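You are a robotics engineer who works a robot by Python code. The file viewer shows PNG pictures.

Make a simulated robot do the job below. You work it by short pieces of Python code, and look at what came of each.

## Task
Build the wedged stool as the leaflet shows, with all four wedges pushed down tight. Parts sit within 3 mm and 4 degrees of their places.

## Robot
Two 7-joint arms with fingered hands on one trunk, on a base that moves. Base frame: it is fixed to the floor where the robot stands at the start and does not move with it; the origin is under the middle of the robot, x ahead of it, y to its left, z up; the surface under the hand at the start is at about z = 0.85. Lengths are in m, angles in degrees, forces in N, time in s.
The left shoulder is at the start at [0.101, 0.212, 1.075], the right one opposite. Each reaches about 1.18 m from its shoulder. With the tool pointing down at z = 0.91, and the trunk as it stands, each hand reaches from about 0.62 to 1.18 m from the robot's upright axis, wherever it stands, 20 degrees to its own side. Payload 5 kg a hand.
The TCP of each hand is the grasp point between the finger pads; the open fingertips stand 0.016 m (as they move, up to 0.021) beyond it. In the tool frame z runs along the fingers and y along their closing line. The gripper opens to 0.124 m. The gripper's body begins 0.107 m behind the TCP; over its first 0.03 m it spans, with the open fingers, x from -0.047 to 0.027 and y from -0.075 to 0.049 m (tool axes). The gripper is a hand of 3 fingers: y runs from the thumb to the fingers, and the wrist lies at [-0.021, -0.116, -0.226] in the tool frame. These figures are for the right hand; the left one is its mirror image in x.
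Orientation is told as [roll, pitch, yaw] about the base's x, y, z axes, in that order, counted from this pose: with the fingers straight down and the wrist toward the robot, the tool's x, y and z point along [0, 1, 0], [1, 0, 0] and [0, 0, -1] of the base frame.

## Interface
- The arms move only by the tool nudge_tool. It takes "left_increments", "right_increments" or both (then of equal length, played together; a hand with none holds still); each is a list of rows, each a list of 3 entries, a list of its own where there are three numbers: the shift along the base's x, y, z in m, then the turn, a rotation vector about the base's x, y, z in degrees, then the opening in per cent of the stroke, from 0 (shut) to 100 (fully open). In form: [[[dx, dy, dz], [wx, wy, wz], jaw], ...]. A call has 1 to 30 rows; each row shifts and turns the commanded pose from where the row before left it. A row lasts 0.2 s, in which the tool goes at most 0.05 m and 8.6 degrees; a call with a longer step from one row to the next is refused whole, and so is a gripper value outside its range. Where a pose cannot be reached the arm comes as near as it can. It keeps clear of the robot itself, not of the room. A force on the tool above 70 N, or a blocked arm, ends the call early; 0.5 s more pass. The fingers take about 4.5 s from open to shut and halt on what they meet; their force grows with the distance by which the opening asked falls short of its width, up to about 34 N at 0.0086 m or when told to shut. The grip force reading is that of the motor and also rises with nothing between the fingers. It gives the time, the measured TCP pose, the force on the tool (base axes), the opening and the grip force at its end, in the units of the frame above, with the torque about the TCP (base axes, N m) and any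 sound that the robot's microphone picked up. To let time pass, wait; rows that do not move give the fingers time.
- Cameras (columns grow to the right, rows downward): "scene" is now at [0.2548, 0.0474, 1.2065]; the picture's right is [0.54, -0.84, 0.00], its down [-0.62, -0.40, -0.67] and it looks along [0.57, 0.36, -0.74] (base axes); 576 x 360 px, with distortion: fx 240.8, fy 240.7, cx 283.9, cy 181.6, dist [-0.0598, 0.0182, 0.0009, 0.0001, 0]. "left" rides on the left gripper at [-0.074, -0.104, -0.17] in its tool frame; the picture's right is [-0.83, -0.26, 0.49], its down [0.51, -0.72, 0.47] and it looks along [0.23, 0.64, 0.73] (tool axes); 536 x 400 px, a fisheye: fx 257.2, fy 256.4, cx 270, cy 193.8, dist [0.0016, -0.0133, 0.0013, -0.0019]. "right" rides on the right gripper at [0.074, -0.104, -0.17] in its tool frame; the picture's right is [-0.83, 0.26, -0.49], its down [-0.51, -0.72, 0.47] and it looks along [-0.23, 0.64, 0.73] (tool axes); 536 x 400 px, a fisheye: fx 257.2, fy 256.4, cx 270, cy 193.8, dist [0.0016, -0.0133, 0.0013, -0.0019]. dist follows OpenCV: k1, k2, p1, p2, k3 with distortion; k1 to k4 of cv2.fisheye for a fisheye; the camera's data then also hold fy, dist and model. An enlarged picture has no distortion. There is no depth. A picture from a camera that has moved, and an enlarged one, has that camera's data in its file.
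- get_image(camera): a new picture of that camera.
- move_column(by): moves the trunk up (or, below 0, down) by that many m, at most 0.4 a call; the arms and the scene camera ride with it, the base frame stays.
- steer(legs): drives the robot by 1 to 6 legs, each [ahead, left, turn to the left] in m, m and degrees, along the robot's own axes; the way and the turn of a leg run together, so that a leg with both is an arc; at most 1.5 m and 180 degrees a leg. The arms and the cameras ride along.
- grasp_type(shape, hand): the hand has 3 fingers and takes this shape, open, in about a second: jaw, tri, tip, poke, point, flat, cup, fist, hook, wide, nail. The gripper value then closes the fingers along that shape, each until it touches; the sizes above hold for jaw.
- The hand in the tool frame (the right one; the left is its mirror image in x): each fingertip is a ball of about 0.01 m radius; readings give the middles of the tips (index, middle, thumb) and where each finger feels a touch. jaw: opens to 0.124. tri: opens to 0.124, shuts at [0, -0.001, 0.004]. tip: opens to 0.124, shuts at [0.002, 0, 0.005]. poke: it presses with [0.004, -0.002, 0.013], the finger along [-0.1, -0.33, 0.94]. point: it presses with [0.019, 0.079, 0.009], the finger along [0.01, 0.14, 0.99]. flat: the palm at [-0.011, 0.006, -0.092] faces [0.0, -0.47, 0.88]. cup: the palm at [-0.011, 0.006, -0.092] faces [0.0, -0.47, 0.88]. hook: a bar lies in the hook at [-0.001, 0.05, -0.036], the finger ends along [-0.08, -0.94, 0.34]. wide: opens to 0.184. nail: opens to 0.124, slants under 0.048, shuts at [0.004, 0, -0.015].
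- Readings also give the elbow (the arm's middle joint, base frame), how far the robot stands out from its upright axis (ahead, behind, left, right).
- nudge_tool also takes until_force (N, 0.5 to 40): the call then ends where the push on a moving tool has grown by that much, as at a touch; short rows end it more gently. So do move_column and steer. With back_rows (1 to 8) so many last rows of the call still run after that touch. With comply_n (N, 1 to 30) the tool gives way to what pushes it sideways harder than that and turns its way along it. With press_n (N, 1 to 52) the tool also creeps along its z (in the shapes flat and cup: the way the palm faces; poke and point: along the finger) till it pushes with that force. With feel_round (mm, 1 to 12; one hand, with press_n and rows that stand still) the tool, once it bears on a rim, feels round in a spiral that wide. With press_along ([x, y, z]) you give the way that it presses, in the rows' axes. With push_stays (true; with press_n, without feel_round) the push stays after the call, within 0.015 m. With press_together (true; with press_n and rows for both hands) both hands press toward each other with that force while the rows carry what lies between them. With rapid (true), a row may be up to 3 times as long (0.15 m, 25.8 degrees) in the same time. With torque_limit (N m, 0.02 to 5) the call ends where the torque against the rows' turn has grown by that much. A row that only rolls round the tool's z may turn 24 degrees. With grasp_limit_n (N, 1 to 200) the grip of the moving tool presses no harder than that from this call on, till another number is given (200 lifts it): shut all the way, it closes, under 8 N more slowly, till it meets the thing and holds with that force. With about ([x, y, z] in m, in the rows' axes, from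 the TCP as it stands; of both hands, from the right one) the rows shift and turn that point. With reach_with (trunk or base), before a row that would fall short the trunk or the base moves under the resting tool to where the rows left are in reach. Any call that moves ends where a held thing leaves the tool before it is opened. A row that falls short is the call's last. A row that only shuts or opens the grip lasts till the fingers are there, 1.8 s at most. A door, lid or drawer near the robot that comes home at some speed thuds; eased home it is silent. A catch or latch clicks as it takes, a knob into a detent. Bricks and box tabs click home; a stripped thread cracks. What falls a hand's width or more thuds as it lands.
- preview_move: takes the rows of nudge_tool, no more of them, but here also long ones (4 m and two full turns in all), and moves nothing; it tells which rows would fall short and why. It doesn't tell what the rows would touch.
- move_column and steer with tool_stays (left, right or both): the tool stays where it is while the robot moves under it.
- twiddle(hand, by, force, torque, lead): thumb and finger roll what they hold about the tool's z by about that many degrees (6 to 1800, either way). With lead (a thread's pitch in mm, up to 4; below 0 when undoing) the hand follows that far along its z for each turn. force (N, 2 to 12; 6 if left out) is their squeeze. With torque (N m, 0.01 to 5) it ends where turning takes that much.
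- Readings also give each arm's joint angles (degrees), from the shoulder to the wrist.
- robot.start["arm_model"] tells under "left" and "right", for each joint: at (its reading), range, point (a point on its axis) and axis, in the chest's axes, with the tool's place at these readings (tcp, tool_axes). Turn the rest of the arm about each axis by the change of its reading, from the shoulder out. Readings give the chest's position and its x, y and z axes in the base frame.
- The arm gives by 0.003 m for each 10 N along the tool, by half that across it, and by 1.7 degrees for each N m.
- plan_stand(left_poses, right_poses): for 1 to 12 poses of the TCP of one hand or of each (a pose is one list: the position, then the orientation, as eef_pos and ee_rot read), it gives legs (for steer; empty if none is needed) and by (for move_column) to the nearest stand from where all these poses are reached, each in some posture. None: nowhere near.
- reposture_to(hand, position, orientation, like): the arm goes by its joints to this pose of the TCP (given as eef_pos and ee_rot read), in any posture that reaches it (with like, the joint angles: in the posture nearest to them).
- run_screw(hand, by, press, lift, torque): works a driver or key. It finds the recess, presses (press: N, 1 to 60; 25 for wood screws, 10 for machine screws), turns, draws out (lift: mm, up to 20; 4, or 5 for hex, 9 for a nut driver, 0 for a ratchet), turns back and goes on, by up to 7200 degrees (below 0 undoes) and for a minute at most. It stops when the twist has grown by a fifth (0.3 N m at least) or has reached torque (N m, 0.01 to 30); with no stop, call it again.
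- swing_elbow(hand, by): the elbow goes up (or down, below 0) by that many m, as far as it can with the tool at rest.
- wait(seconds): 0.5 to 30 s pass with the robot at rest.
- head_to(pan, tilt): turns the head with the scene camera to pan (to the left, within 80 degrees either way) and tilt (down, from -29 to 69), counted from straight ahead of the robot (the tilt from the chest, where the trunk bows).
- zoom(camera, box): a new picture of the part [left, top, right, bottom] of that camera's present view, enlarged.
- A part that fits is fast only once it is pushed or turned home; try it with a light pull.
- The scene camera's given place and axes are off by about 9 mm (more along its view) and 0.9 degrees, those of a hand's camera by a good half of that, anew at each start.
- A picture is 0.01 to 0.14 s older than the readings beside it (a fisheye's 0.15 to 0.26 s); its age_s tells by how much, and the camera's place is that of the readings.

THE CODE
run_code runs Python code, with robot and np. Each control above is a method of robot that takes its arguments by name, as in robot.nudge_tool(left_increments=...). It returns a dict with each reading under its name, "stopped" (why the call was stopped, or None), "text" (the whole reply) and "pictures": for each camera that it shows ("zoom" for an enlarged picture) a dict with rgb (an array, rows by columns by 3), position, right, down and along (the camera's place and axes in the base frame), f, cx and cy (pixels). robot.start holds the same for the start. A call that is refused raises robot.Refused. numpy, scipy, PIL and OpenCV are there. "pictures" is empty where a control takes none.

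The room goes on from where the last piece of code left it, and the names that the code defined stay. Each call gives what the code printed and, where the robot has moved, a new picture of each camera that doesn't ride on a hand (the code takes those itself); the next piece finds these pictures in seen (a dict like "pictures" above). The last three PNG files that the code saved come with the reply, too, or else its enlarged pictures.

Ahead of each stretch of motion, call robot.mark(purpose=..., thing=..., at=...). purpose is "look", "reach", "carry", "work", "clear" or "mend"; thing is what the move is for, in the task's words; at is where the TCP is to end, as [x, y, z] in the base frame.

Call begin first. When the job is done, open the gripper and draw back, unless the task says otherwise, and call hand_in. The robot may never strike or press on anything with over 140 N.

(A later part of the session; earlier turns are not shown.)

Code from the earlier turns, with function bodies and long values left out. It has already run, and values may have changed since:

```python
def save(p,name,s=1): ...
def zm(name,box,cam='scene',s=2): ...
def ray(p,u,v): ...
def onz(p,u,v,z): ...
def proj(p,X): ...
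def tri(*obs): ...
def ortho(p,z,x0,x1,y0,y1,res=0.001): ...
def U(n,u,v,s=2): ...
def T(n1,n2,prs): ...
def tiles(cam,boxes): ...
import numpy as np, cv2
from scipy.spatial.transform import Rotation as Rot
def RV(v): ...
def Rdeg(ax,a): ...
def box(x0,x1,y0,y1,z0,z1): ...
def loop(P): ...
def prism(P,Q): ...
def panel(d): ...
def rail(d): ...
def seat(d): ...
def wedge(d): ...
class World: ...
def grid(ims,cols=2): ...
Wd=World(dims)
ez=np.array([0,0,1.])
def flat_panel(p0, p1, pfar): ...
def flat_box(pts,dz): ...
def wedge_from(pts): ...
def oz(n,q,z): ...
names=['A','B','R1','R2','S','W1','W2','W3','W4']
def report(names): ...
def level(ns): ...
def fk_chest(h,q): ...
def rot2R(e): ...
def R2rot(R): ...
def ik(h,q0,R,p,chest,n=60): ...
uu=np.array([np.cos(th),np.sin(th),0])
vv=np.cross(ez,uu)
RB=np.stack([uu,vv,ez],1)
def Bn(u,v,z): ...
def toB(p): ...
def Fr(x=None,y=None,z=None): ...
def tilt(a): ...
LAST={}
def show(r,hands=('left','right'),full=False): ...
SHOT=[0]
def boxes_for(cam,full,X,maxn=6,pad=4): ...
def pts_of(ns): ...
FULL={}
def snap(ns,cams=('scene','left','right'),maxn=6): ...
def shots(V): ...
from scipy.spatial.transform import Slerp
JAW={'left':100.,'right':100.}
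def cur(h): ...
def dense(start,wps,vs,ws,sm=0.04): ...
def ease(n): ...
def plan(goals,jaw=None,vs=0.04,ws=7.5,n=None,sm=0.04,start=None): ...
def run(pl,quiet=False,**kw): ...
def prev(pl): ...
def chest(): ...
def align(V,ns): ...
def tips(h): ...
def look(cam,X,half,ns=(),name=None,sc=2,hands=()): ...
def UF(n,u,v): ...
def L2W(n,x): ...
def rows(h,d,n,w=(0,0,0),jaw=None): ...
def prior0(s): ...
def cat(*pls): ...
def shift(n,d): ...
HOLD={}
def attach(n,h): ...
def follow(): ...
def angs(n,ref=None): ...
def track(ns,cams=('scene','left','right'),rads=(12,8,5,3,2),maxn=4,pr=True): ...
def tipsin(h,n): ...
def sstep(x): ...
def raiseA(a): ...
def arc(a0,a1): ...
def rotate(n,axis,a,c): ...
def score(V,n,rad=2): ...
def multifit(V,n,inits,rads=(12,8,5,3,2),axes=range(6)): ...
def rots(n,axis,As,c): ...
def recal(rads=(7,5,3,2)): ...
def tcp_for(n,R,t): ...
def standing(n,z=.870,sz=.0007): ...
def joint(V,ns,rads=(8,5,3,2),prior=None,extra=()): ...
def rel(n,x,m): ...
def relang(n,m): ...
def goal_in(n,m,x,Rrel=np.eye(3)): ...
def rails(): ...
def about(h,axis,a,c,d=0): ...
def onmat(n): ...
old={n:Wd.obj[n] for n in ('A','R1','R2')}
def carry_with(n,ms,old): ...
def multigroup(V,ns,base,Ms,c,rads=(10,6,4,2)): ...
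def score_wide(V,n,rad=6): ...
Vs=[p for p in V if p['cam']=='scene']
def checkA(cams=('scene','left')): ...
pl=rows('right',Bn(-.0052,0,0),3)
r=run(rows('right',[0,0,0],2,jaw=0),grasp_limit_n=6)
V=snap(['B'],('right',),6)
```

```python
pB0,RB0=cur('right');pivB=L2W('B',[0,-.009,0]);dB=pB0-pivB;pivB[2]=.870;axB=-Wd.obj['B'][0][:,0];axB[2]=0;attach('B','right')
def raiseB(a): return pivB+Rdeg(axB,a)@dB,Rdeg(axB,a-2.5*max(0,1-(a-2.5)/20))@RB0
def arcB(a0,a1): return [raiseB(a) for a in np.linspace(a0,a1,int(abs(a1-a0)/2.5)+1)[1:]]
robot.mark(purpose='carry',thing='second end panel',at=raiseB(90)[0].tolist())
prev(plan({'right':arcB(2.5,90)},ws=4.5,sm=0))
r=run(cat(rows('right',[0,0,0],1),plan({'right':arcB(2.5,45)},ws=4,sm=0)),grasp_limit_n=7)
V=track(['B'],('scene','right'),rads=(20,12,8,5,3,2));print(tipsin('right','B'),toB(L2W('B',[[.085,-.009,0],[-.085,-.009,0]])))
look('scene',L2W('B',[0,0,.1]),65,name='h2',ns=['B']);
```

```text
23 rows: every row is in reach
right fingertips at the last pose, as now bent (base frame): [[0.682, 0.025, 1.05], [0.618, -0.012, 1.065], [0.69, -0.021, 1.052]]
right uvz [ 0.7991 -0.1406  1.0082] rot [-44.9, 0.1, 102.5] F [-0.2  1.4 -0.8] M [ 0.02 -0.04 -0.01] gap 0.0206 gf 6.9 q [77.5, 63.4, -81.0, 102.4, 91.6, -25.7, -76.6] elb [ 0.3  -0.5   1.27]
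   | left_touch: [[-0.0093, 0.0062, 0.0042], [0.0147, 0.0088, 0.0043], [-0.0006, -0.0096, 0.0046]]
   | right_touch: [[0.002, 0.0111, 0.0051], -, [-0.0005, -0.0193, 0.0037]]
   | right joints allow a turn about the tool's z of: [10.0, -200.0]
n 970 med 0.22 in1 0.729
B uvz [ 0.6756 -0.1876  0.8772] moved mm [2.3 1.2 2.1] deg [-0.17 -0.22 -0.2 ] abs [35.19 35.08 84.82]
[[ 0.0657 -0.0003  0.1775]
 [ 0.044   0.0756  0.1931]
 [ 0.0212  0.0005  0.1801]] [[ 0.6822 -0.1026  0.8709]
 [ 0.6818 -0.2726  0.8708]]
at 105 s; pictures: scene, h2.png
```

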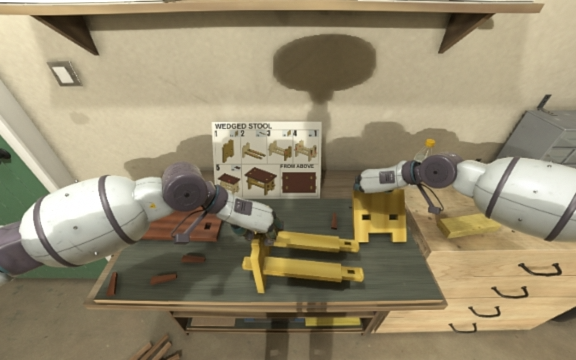

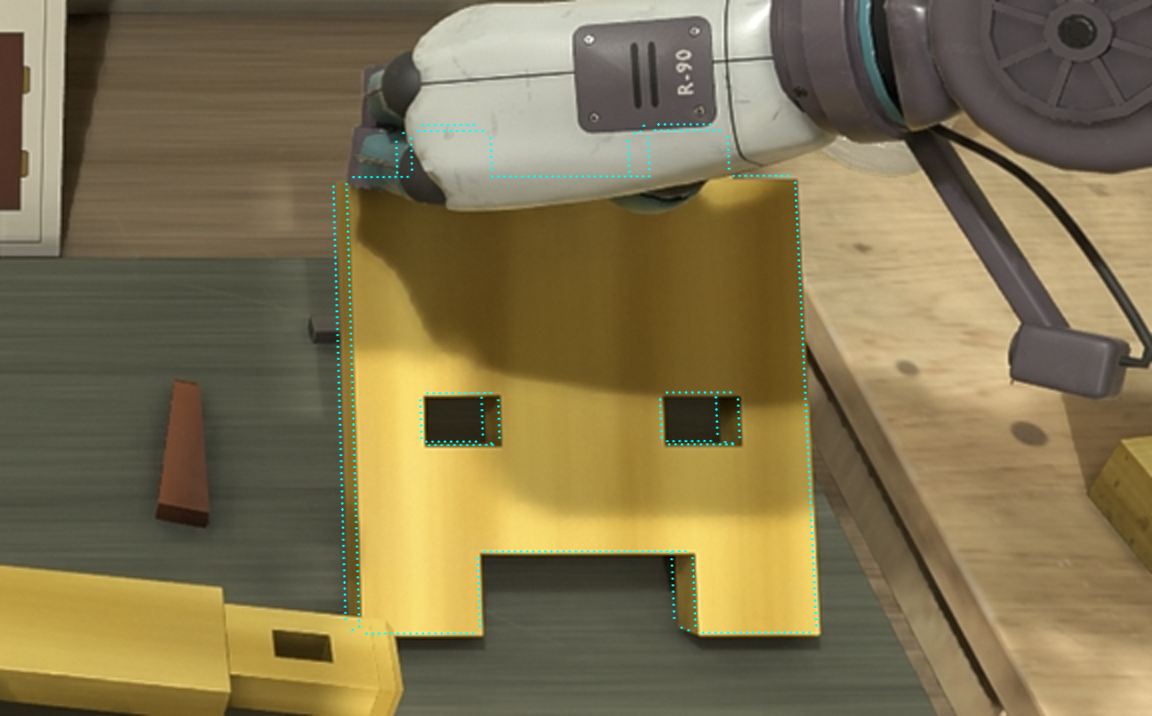

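```python
r=run(plan({'right':[(p-ez*.001*i/18,R) for i,(p,R) in enumerate(arcB(45,90))]},ws=4,sm=0))
follow();V=snap(['B'],('scene','right'),5);multifit([p for p in V if p['cam']=='scene'],'B',rots('B',vv,[-3,0,3],L2W('B',[0,0,.18])));joint(V,['B']);print(toB(Wd.obj['B'][1]),toB(Wd.obj['B'][0].T),tipsin('right','B'))
checkA()
look('scene',L2W('B',[0,0,.1]),75,name='h2',ns=['B']);
```

```text
right uvz [ 0.6656 -0.1398  1.0512] rot [-90.1, 0.5, 102.3] F [ 0.4 -0.1 -1. ] M [ 0.07 -0.01  0.  ] gap 0.0207 gf 6.8 q [3.6, 58.5, -15.8, 124.2, 0.3, 0.5, -39.9] elb [ 0.07 -0.49  1.1 ]
   | left_touch: [[-0.0086, 0.0072, 0.0032], [0.0147, 0.0083, 0.0041], [-0.0014, -0.01, 0.0038]]
   | right_touch: [[0.0026, 0.0122, 0.0065], -, [-0.0016, -0.0194, 0.0031]]
   | right joints allow a turn about the tool's z of: [110.0, -180.0]
B score 161.2 uvz [ 0.676  -0.1884  0.8696] abs [-1.09 -1.   89.06]
n 956 med 0.524 in1 0.663
('right', 46) [-0.4  0.3 -0.4 -0.9 -2.2  3.2]
[ 0.6761 -0.1885  0.8711] [[ 0.0166  0.9999 -0.0045]
 [-0.9994  0.0165 -0.0308]
 [-0.0307  0.005   0.9995]] [[0.0661 0.0006 0.1781]
 [0.0433 0.0758 0.1957]
 [0.0216 0.0008 0.1807]]
n 2238 med 0.239 in1 0.933
('left', 47) [-0.7  0.  -0.3  0.6  0.9  2. ]
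R1 shoulder [-0.0456 -0.0095  0.0788] ang [ 3.4   0.06 -0.01] free tip [ 0.5232 -0.0799  0.9429]
R2 shoulder [ 0.0445 -0.0095  0.0787] ang [ 3.41  0.27 -0.31] free tip [ 0.6114 -0.089   0.943 ]
A [0.5959 0.1785 0.8705] [-1.94  0.   -5.91]
left F [ 0.6988 -1.4838  5.5   ] [ 0.0803 -0.0073  0.01  ]
at 109 s; pictures: scene, h2.png
```

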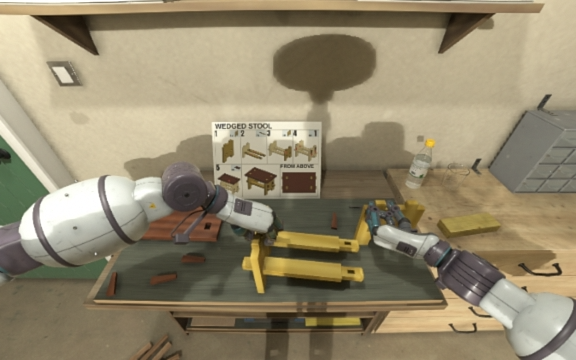

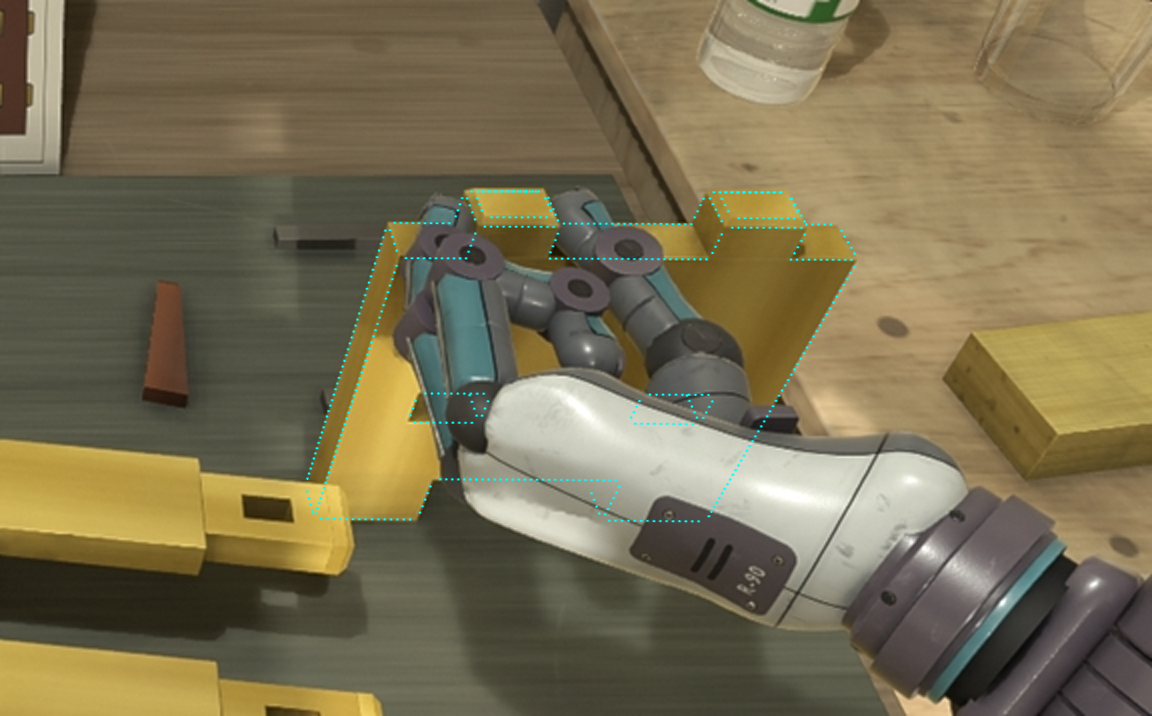

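```python
r=run(rows('right',Bn(.0048,0,-.0005),2),quiet=True);del HOLD['B'];rotate('B',vv,1.6,L2W('B',[0,0,0]))
V=snap(['B'],('scene','right'),5);joint(V,['B']);zB=toB(Wd.obj['B'][0][:,2]);print(toB(Wd.obj['B'][1]),zB,toB(r['right_contact_force']))
assert abs(zB[0])<.025
gB=L2W('B',[0,0,.128]);RGB=Rdeg(uu,10)@Fr(y=-Wd.obj['B'][0][:,1]*[1,1,0]/np.linalg.norm(Wd.obj['B'][0][:2,1]),z=-ez)
RGB=Rdeg(uu,-20)@RGB
robot.mark(purpose='reach',thing='second end panel',at=gB.tolist())
r=run(cat(rows('right',[0,0,0],1,jaw=38),rows('right',Bn(0,0,.004),1,jaw=38),rows('right',Bn(-.008,0,.012),1,jaw=38),rows('right',Bn(-.03,-.005,.04),2,jaw=38)),quiet=True)
r=robot.grasp_type(shape='jaw',hand='right');show(r,['right']);JAW['right']=100
pl=plan({'right':[(Bn(.66,-.17,1.125),Slerp([0,1],Rot.from_matrix([cur('right')[1],RGB]))(.8).as_matrix()),(gB-RGB[:,2]*.09,RGB)]},jaw={'right':50});prev(pl);print(toB(RGB.T))
c,X,sl=dense(cur('right'),[(Bn(.66,-.17,1.125),Slerp([0,1],Rot.from_matrix([cur('right')[1],RGB]))(.8).as_matrix()),(gB-RGB[:,2]*.09,RGB)],.04,7.5)
print([round(float(((np.array(r['right_fingertips'])@sl(s).as_matrix().T)[:,2]+X[int(s*400)][2]).min()),3) for s in np.linspace(0,1,11)])
```

```text
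n 1230 med 0.364 in1 0.845
('right', 48) [-0.6 -0.9 -2.7 -1.4 -2.1  1.6]
[ 0.675  -0.1871  0.8711] [0.0036 0.0014 1.    ] [-0.1312  0.3358 -1.5   ]
right uvz [ 0.632  -0.1435  1.1072] rot [-90.1, 0.6, 102.3] F [0.4 0.4 0.3] M [ 0.03 -0.03  0.  ] gap 0.1165 gf 0.1 q [-3.9, 63.0, -6.4, 132.1, 2.2, -3.1, -37.1] elb [ 0.05 -0.52  1.14]
   | left_touch: [[-0.0066, 0.0073, 0.0041], [0.0154, 0.0093, 0.0042], [0.0005, -0.0102, 0.0038]]
18 rows: every row is in reach
right fingertips at the last pose, as now bent (base frame): [[0.766, -0.002, 1.084], [0.769, -0.027, 1.087], [0.627, -0.037, 1.087]]
[[ 0.0223  0.9846 -0.1736]
 [ 0.9998 -0.022   0.0039]
 [-0.     -0.1736 -0.9848]]
[1.099, 1.102, 1.098, 1.095, 1.094, 1.095, 1.098, 1.103, 1.106, 1.097, 1.083]
at 113 s; pictures: scene, 697_zoom.png, 698_zoom.png, 699_zoom.png
```

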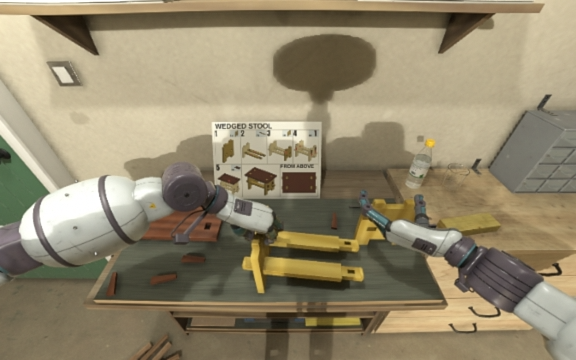

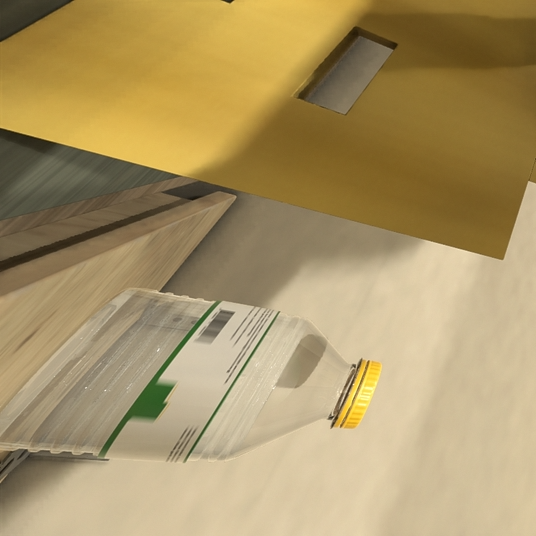

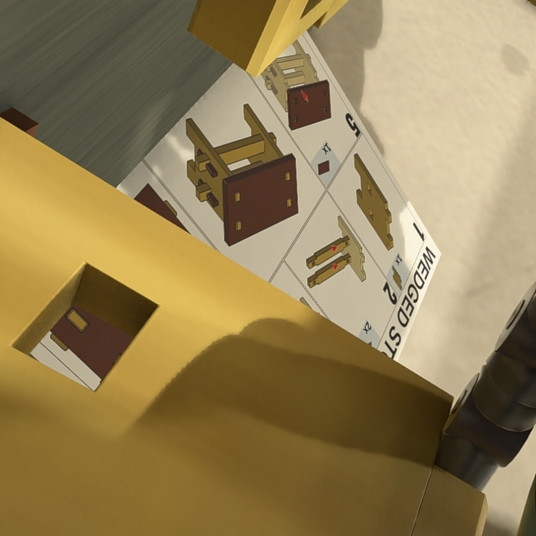

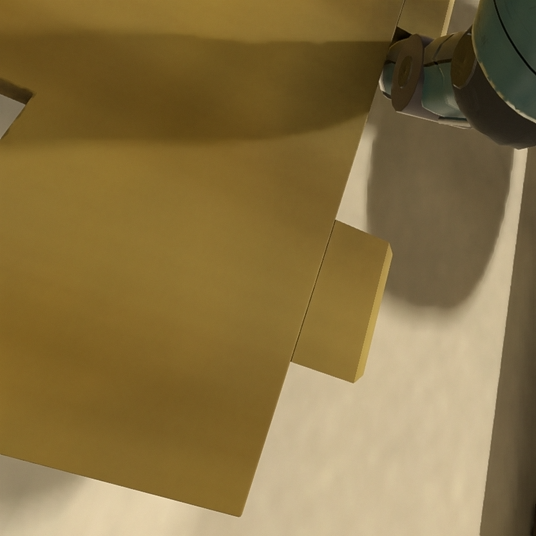

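```python
r=run(pl)
V=snap(['B'],('scene','right'),5);joint(V,['B'],rads=(14,10,6,4,2),prior=standing('B'));print(toB(Wd.obj['B'][1]),toB(Wd.obj['B'][0].T),tipsin('right','B'))
V=track(['B'],('right',));print(tipsin('right','B'))
look('scene',L2W('B',[0,0,.1]),75,name='h2',ns=['B']);save(FULL['right'],'h3.png',1.5)
```

```text
right uvz [ 0.6762 -0.1716  1.0897] rot [-10.1, 0.1, 11.0] F [-0.  -0.5 -0.3] M [-0.01  0.02  0.01] gap 0.0615 gf 0.1 q [37.9, 23.6, -6.9, 124.0, 13.8, -110.8, 11.3] elb [ 0.3  -0.28  0.98]
   | left_touch: [[-0.0073, 0.0076, 0.0042], [0.0151, 0.009, 0.0038], [0.0003, -0.01, 0.0045]]
   | right joints allow a turn about the tool's z of: [110.0, -230.0]
n 1446 med 0.407 in1 0.772
('right', 49) [-0.5  0.1 -1.4  2.3  0.9 -6. ]
[ 0.6744 -0.1875  0.8708] [[ 0.0171  0.9999 -0.0021]
 [-0.9999  0.0171  0.0011]
 [ 0.0011  0.0021  1.    ]] [[ 0.0227 -0.0416  0.2126]
 [-0.0006 -0.0412  0.2167]
 [ 0.0151  0.0409  0.2154]]
n 585 med 0.218 in1 0.887
B uvz [ 0.6748 -0.1875  0.8695] moved mm [ 0.5  0.1 -1.3] deg [ 0.23  0.03 -0.34] abs [ 0.16 -0.01 88.68]
[[ 0.0237 -0.0409  0.2139]
 [ 0.0005 -0.0405  0.2181]
 [ 0.0157  0.0417  0.2167]]
at 117 s; pictures: scene, h2.png, h3.png
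```

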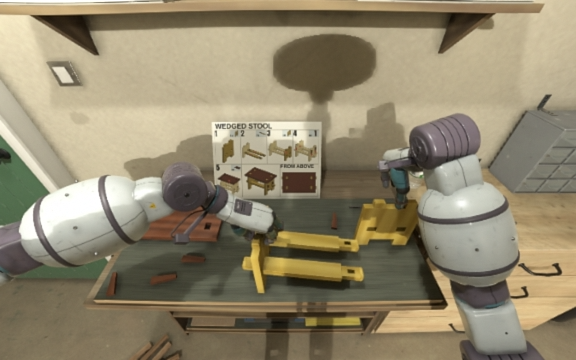

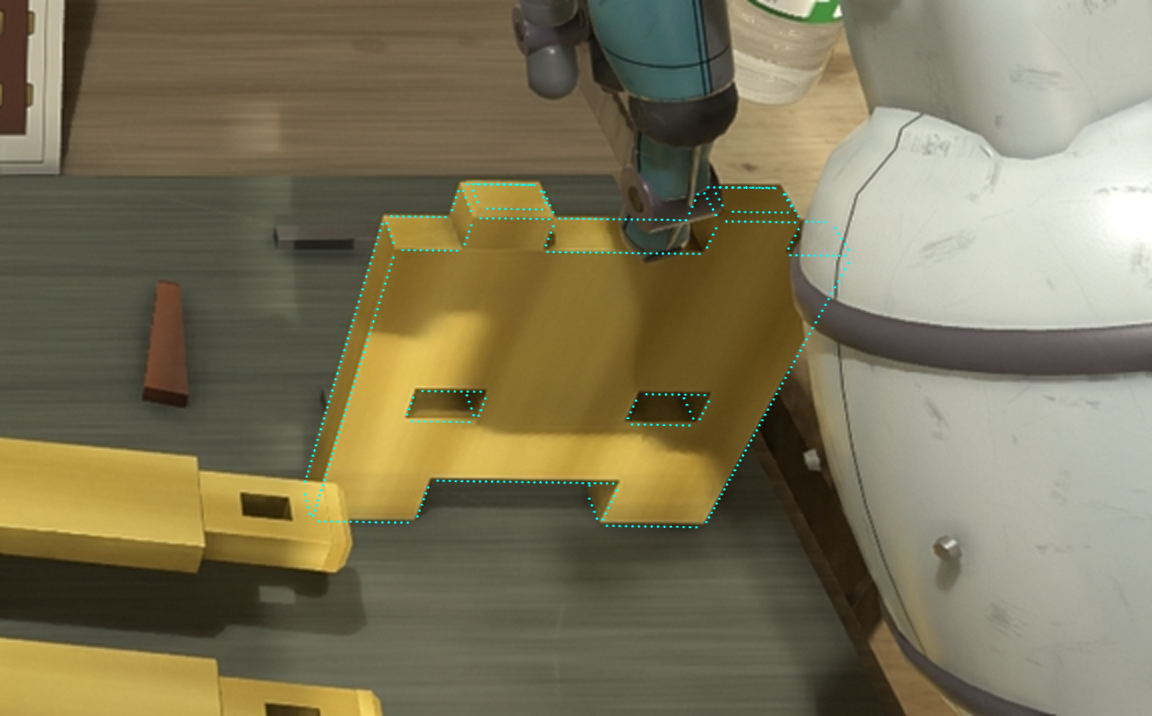

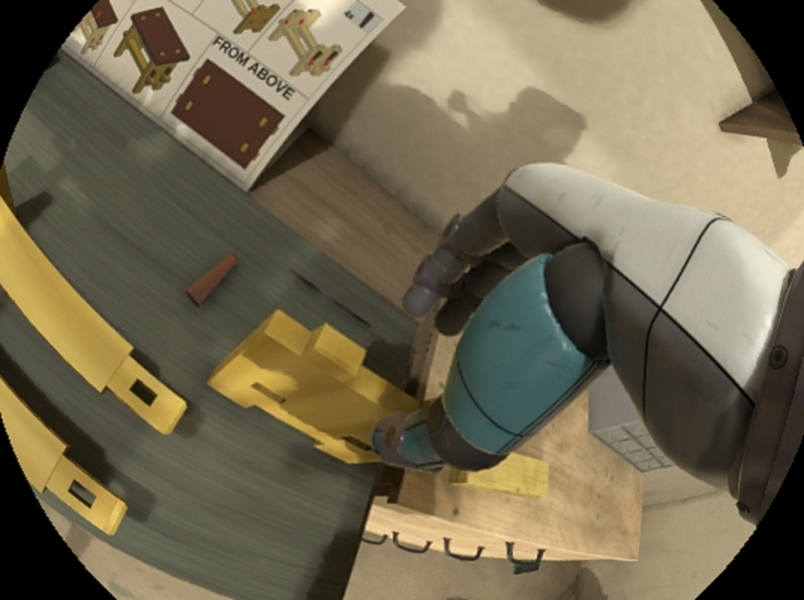

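```python
r=run(plan({'right':[(cur('right')[0]+RGB[:,2]*.09,None)]},vs=.025,jaw={'right':32}),quiet=True)
r=run(rows('right',[0,0,0],2,jaw=0),grasp_limit_n=28);print(r['right_fingertips'])
V=snap(['B'],('scene','right'),5);joint(V,['B'],rads=(14,10,6,4,2));print(toB(Wd.obj['B'][1]),toB(Wd.obj['B'][0].T),tipsin('right','B'));attach('B','right')
checkA()
def Bgoal(gap,dz=0):
    t1,t2=L2W('R1',[0,-.157,0]),L2W('R2',[0,-.157,0]);y=Wd.obj['R1'][0][:,1]+Wd.obj['R2'][0][:,1];y[2]=0;y/=np.linalg.norm(y);R=Fr(y=y,z=ez)
    return R,(t1+t2)/2-y*(gap+.009)-ez*(.079-dz)
def arm_clear(P,pts):
    w=P[5];e=P[4];d=(e-w)/np.linalg.norm(e-w);best=9
    for s,rad in [(0,.069),(.05,.055),(.09,.06),(.13,.08),(.17,.09),(.21,.085),(.25,.07),(.3,.05),(.36,.06)]:
        best=min(best,np.linalg.norm(pts-(w+d*s),axis=1).min()-rad)
    return best
Rg,tg=Bgoal(.02);tg[2]=.876;print(toB(tg))
wpsB=[(cur('right')[0]+ez*.012-vv*.005,None),tcp_for('B',Rdeg(ez,135-6)@RB,Bn(.62,-.205,.884)),tcp_for('B',Rdeg(ez,180)@Rg,tg-Rg[:,1]*.045+ez*.004),tcp_for('B',Rdeg(ez,180)@Rg,tg)]
c,X,sl=dense(cur('right'),wpsB,.02,5);q=LAST['right_joint angles'];loc=(pts_of(['B'])-cur('right')[0])@cur('right')[1];oth=pts_of(['R1','R2'])
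for s in np.linspace(0,1,13):
    R=sl(s).as_matrix();p=X[int(s*400)];q,e,P=ik('right',q,R,p,chest(),20);pb=loc@R.T+p
    print(np.round(toB(p),2),np.round(q),round(e,3),np.round(toB(P[3]),2),round(arm_clear(P,pb),3),round(np.linalg.norm(pb[:,None]-oth[None],axis=2).min(),3))
plB=plan({'right':wpsB},vs=.02,ws=5);prev(plB)
```

```text
right uvz [ 0.6761 -0.188   1.0002] rot [-10.2, -0.1, 11.0] F [-0.6 -0.3 -0.7] M [-0.03 -0.08 -0.01] gap 0.0133 gf 28.1 q [28.5, 24.4, -6.0, 121.4, 11.9, -99.2, 11.0] elb [ 0.23 -0.29  0.95]
   | left_mean force: [1.6, -1.13, 6.0]
   | left_touch: [[-0.0088, 0.0079, 0.0044], [0.0147, 0.0088, 0.0037], [-0.0009, -0.0098, 0.0042]]
   | right_mean force: [-0.16, -0.14, 0.03]
   | right_touch: [[0.0084, 0.0084, 0.0034], [-0.0144, 0.0082, 0.0037], [0.0013, -0.0096, 0.003]]
   | right joints allow a turn about the tool's z of: [120.0, -230.0]
[[0.009, 0.0148, 0.0036], [-0.0149, 0.0151, 0.0034], [0.0013, -0.0171, 0.0029]]
n 1494 med 0.256 in1 0.877
('right', 51) [-0.9 -1.3  0.4  0.7 -0.1 -0.6]
[ 0.6762 -0.1879  0.8696] [[ 0.0305  0.9995 -0.0001]
 [-0.9995  0.0305  0.0022]
 [ 0.0022  0.      1.    ]] [[ 0.0083 -0.0145  0.1255]
 [-0.0152 -0.0149  0.1299]
 [ 0.0006  0.0174  0.1274]]
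n 2292 med 0.25 in1 0.946
('left', 52) [-0.7 -0.1 -0.  -0.6  1.2  2. ]
R1 shoulder [-0.0455 -0.0096  0.0787] ang [3.42 0.09 0.02] free tip [ 0.525  -0.0803  0.941 ]
R2 shoulder [ 0.0445 -0.0095  0.0787] ang [ 3.41  0.24 -0.29] free tip [ 0.6133 -0.0889  0.9411]
A [0.5962 0.1789 0.8703] [-1.6  -0.02 -5.59]
left F [ 1.3277 -1.4168  6.    ] [ 0.1313 -0.0083 -0.03  ]
[ 0.5663 -0.1135  0.876 ]
[ 0.68 -0.19  1.  ] [ 29.  27.  -8. 121.  14. -98.  14.] 0.0 [ 0.23 -0.31  0.96] 0.131 0.045
[ 0.67 -0.19  1.01] [ 29.  33.  -9. 123.  21. -96.  14.] 0.0 [ 0.23 -0.35  0.98] 0.131 0.037
[ 0.66 -0.2   1.01] [ 27.  39.  -9. 124.  30. -91.  11.] 0.0 [ 0.21 -0.39  1.01] 0.131 0.028
[ 0.65 -0.2   1.01] [ 26.  45. -10. 125.  39. -85.   7.] 0.0 [ 0.19 -0.42  1.04] 0.131 0.028
[ 0.63 -0.2   1.01] [ 24.  50. -10. 125.  46. -79.   1.] 0.0 [ 0.18 -0.45  1.06] 0.131 0.036
[ 0.62 -0.2   1.01] [ 23.  54. -10. 124.  54. -75.  -6.] 0.0 [ 0.16 -0.47  1.09] 0.131 0.049
[ 0.61 -0.2   1.01] [ 22.  57. -10. 124.  61. -71. -13.] 0.0 [ 0.16 -0.49  1.11] 0.131 0.056
[ 0.6  -0.19  1.01] [ 23.  59. -12. 124.  68. -69. -21.] 0.0 [ 0.15 -0.5   1.12] 0.131 0.052
[ 0.59 -0.18  1.01] [ 23.  61. -13. 123.  74. -68. -30.] 0.0 [ 0.16 -0.5   1.13] 0.131 0.055
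[ 0.58 -0.17  1.01] [ 25.  62. -15. 123.  80. -69. -38.] 0.0 [ 0.16 -0.51  1.14] 0.131 0.059
[ 0.57 -0.16  1.01] [ 26.  62. -17. 122.  85. -70. -46.] 0.0 [ 0.16 -0.51  1.15] 0.131 0.064
[ 0.56 -0.15  1.01] [ 29.  61. -20. 122.  87. -72. -50.] 0.0 [ 0.18 -0.51  1.14] 0.131 0.052
[ 0.57 -0.11  1.01] [ 33.  59. -24. 123.  84. -72. -46.] 0.0 [ 0.2  -0.49  1.13] 0.131 0.02
23 rows: every row is in reach
right fingertips at the last pose, as now bent (base frame): [[0.568, 0.024, 1.001], [0.592, 0.027, 1.005], [0.58, -0.006, 1.004]]
at 121 s; pictures: scene, 738_zoom.png, 739_zoom.png, 740_zoom.png
```

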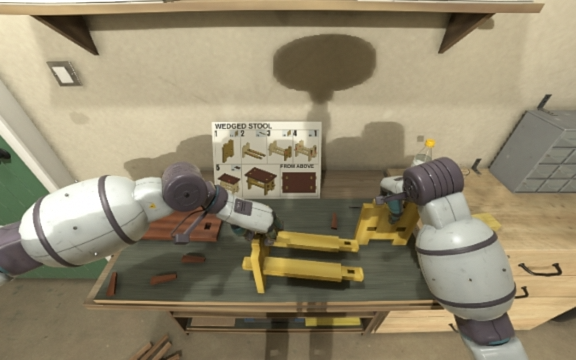

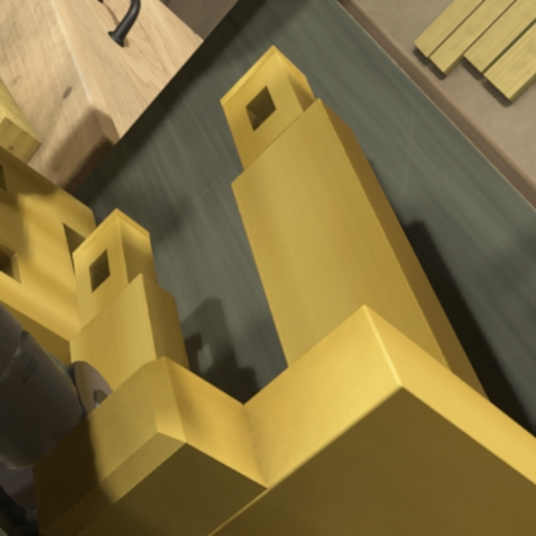

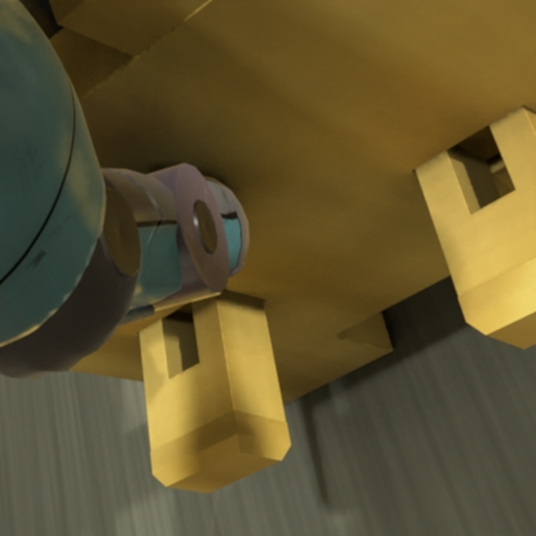

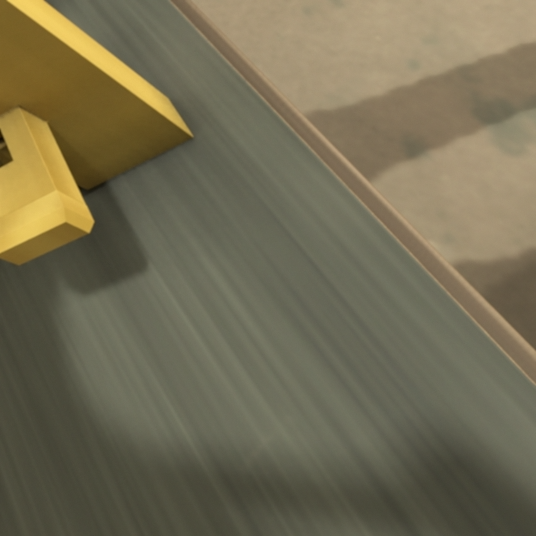

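```python
xA=Wd.obj['A'][0][:,0];yA=np.cross(ez,xA)
gl=(cur('left')[0]+yA*.0065-ez*.0015,Rdeg(xA,-3.2)@cur('left')[1])
robot.mark(purpose='carry',thing='second end panel',at=(wpsB[-1][0]+Rg[:,1]*.076).tolist())
r=run(plan({'right':wpsB,'left':[gl]},vs=.02,ws=5))
c=L2W('A',[0,.009,0])
for n in ('A','R1','R2'): rotate(n,xA,-2.4,c)
def checkB(rads=(10,8,5,3,2)):
    follow();V=snap(['A','R1','R2','B'],('scene',),maxn=6)
    Wd.fit([(V,names)],[('obj',n) for n in ('A','R1','R2','B')],rads=rads,prior=onmat('A'))
    SHOT[0]-=1;V+=snap(['A','R1','R2','B'],('left','right'),maxn=7)
    for c in ('left','right'): Wd.fit([([p for p in V if p['cam']==c],['A','R1','R2','B'])],[('shot',(c,SHOT[0]))],rads=(14,10,6,4),verbose=False)
    joint(V,['A','R1','R2','B'],rads=(8,6,4,3,2),prior=onmat('A'));rails()
    print('B',toB(Wd.obj['B'][1]),np.round(np.degrees(Rot.from_matrix(RB.T@Wd.obj['B'][0]@Rdeg(ez,180)).as_rotvec()),2))
    for n in ('R1','R2'): print(n,'tip in B',rel(n,[0,-.1572,0],'B'))
    return V
V=checkB()
look('scene',L2W('A',[0,-.15,.1]),100,name='h2',ns=['A','R1','R2','B']);look('left',L2W('B',[0,-.02,.079]),40,name='h1',ns=['A','R1','R2','B']);look('right',L2W('B',[0,0,.1]),110,name='h3',ns=['A','R1','R2','B']);
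```

```text
right uvz [ 0.5661 -0.1138  1.007 ] rot [-10.2, -0.2, 96.8] F [ 0.6  0.2 -2.3] M [-0.01  0.    0.  ] gap 0.0124 gf 27.8 q [24.8, 37.3, -4.5, 123.1, 73.3, -94.9, -50.8] elb [ 0.19 -0.38  0.99]
left uvz [0.5984 0.1908 1.0033] rot [14.8, -9.2, -80.7] F [-1.2 -0.  10.8] M [0.16 0.04 0.  ] gap 0.0119 gf 28.0 q [64.2, 55.2, -65.9, 119.9, -93.6, 48.0, 136.3] elb [0.32 0.71 1.19]
   | left_touch: [[-0.0089, 0.007, 0.0039], [0.0158, 0.009, 0.004], [-0.0006, -0.0097, 0.0041]]
   | right_touch: [[0.0088, 0.0078, 0.0037], [-0.0157, 0.0072, 0.004], [0.0015, -0.0105, 0.0029]]
   | left joints allow a turn about the tool's z of: [260.0, -20.0]
   | right joints allow a turn about the tool's z of: [180.0, -170.0]
n 1123 med 0.188 in1 0.954
n 3720 med 0.264 in1 0.921
('left', 53) [-0.9  0.7  0.8 -3.1  2.3  0.8]
('right', 53) [-1.   0.5 -0.8 -1.  -1.  -0.7]
R1 shoulder [-0.0455 -0.0097  0.0786] ang [ 3.38 -0.02 -0.01] free tip [ 0.5263 -0.0764  0.9546]
R2 shoulder [ 0.0482 -0.0099  0.0741] ang [ 2.36 -0.03 -1.15] free tip [ 0.6144 -0.085   0.9547]
A [0.5962 0.1793 0.8704] [-4.51  0.16 -5.39]
B [ 0.5635 -0.1155  0.8754] [-0.24  0.67 -7.62]
R1 tip in B [ 0.043  -0.0332  0.0789]
R2 tip in B [-0.0455 -0.0363  0.08  ]
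at 126 s; pictures: scene, h2.png, h1.png, h3.png
```

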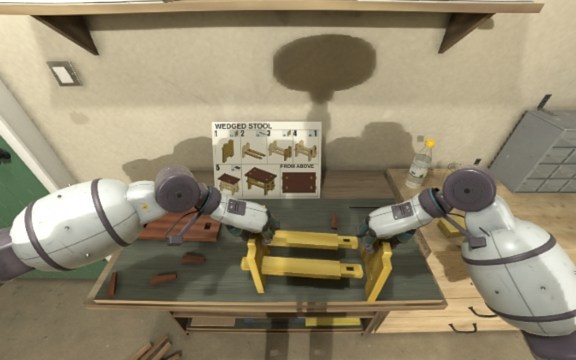

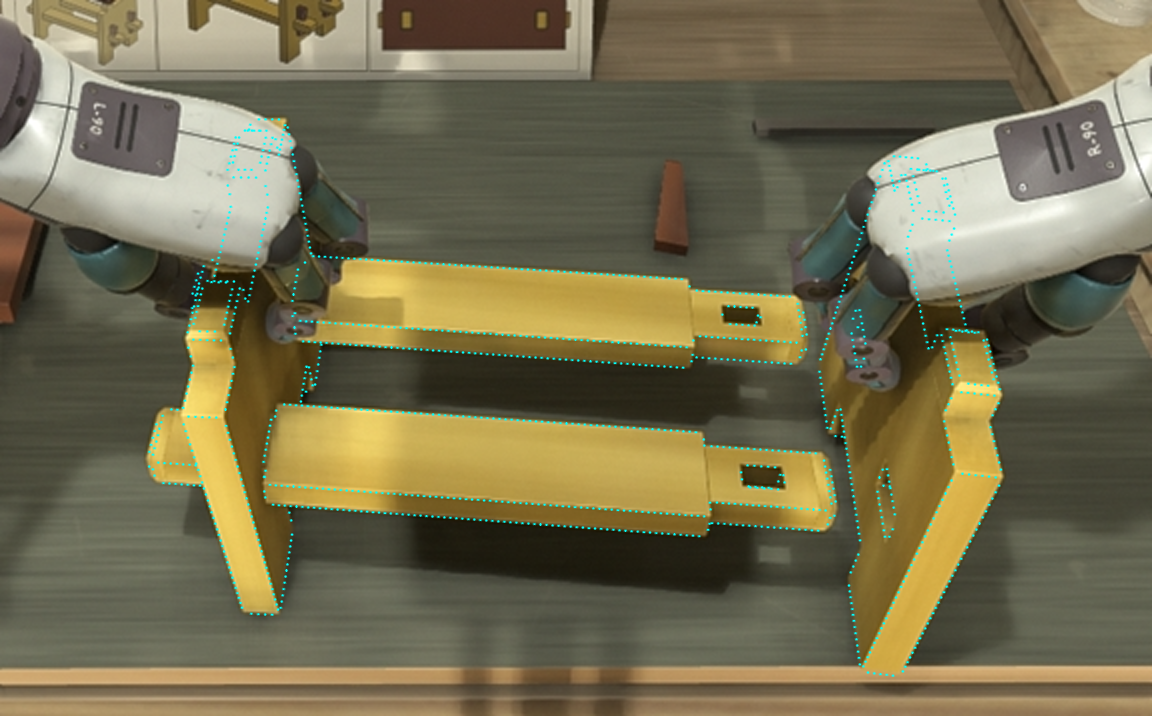

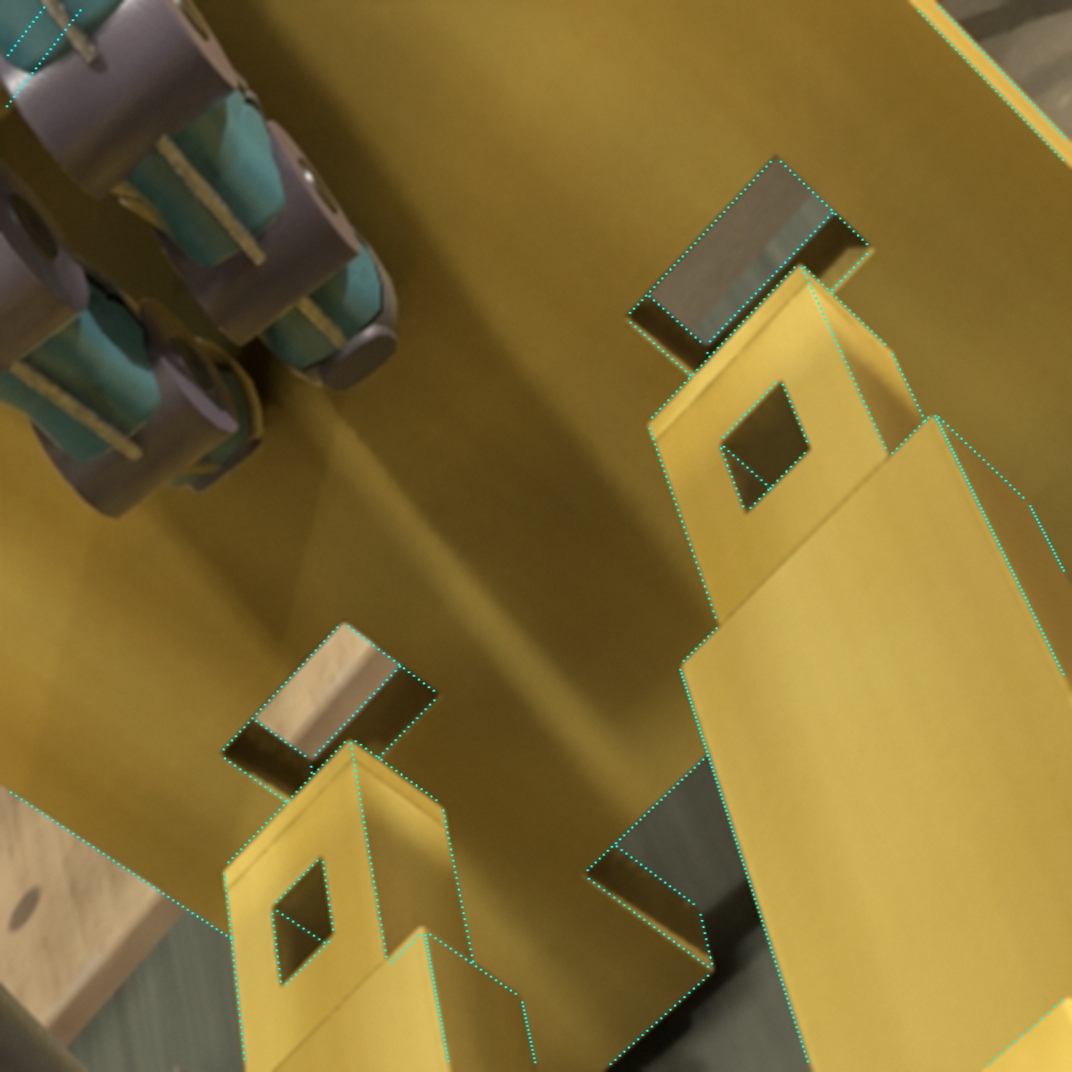

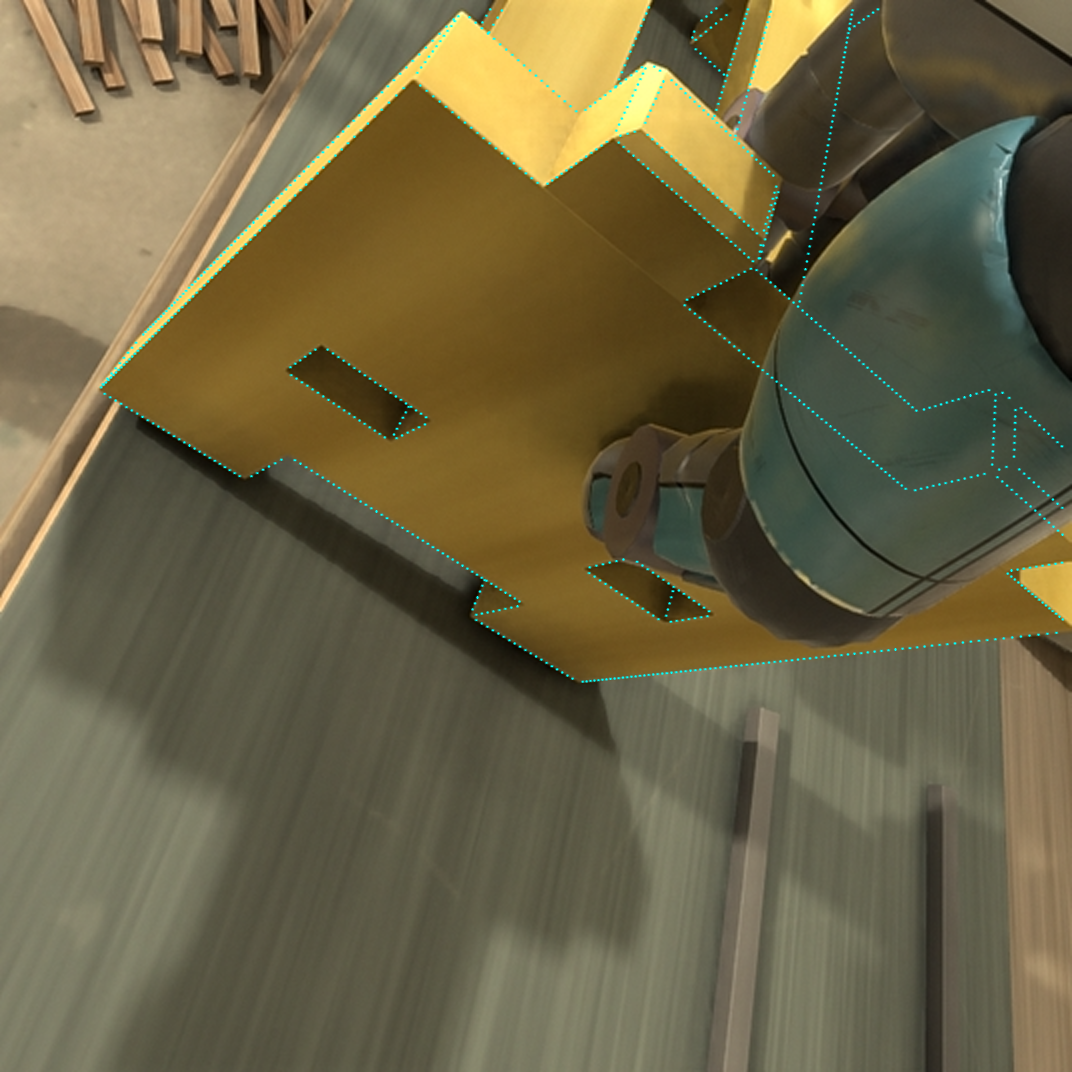

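```python
attach('B','right')
def Bgoal(gap):
    t1,t2=L2W('R1',[0,-.1572,0]),L2W('R2',[0,-.1572,0]);y=Wd.obj['R1'][0][:,1];x=np.cross(y,ez);x/=np.linalg.norm(x);R=Fr(x=x,y=y)
    return R@Rdeg(ez,180),(t1+t2)/2-y*(gap+.009)-R[:,2]*.0793
Wd.obj['R2']=(Wd.obj['R1'][0].copy(),L2W('R2',[0,-.1572,0])+Wd.obj['R1'][0][:,1]*.1572)
r=run(plan({'right':[tcp_for('B',*Bgoal(.004))]},vs=.008))
V=checkB();attach('B','right')
look('scene',L2W('B',[0,-.03,.1]),60,name='h2',ns=['A','R1','R2','B']);look('left',L2W('B',[0,-.02,.079]),35,name='h1',ns=['A','R1','R2','B']);
```

```text
right uvz [ 0.5697 -0.0916  1.0058] rot [-10.6, 0.5, 99.2] F [-1.   0.7 -3.6] M [-0.01  0.02  0.03] gap 0.0124 gf 28.1 q [26.9, 35.7, -7.5, 123.0, 71.8, -95.8, -50.9] elb [ 0.21 -0.37  0.99]
   | left_touch: [[-0.0078, 0.0076, 0.0042], [0.0161, 0.0087, 0.0034], [-0.0011, -0.0102, 0.0041]]
   | right_touch: [[0.0092, 0.0075, 0.0039], [-0.0143, 0.0075, 0.0039], [0.0009, -0.0104, 0.0029]]
   | right joints allow a turn about the tool's z of: [180.0, -170.0]
n 1084 med 0.163 in1 0.936
n 3508 med 0.27 in1 0.914
('left', 54) [-1.1  0.3  0.8 -4.6  2.4  1.2]
('right', 54) [-1.8  0.6 -2.  -2.3  0.6  1.2]
R1 shoulder [-0.0455 -0.0096  0.0787] ang [ 3.45 -0.04 -0.04] free tip [ 0.5265 -0.0763  0.9543]
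R2 shoulder [ 0.0445 -0.0097  0.0788] ang [ 3.52  0.25 -0.27] free tip [ 0.615  -0.0847  0.9541]
A [0.5963 0.1795 0.8706] [-4.44  0.15 -5.33]
B [ 0.5683 -0.0949  0.8761] [-0.96  0.26 -5.29]
R1 tip in B [ 0.0436 -0.0131  0.0782]
R2 tip in B [-0.0453 -0.013   0.0785]
at 128 s; pictures: scene, h2.png, h1.png
```

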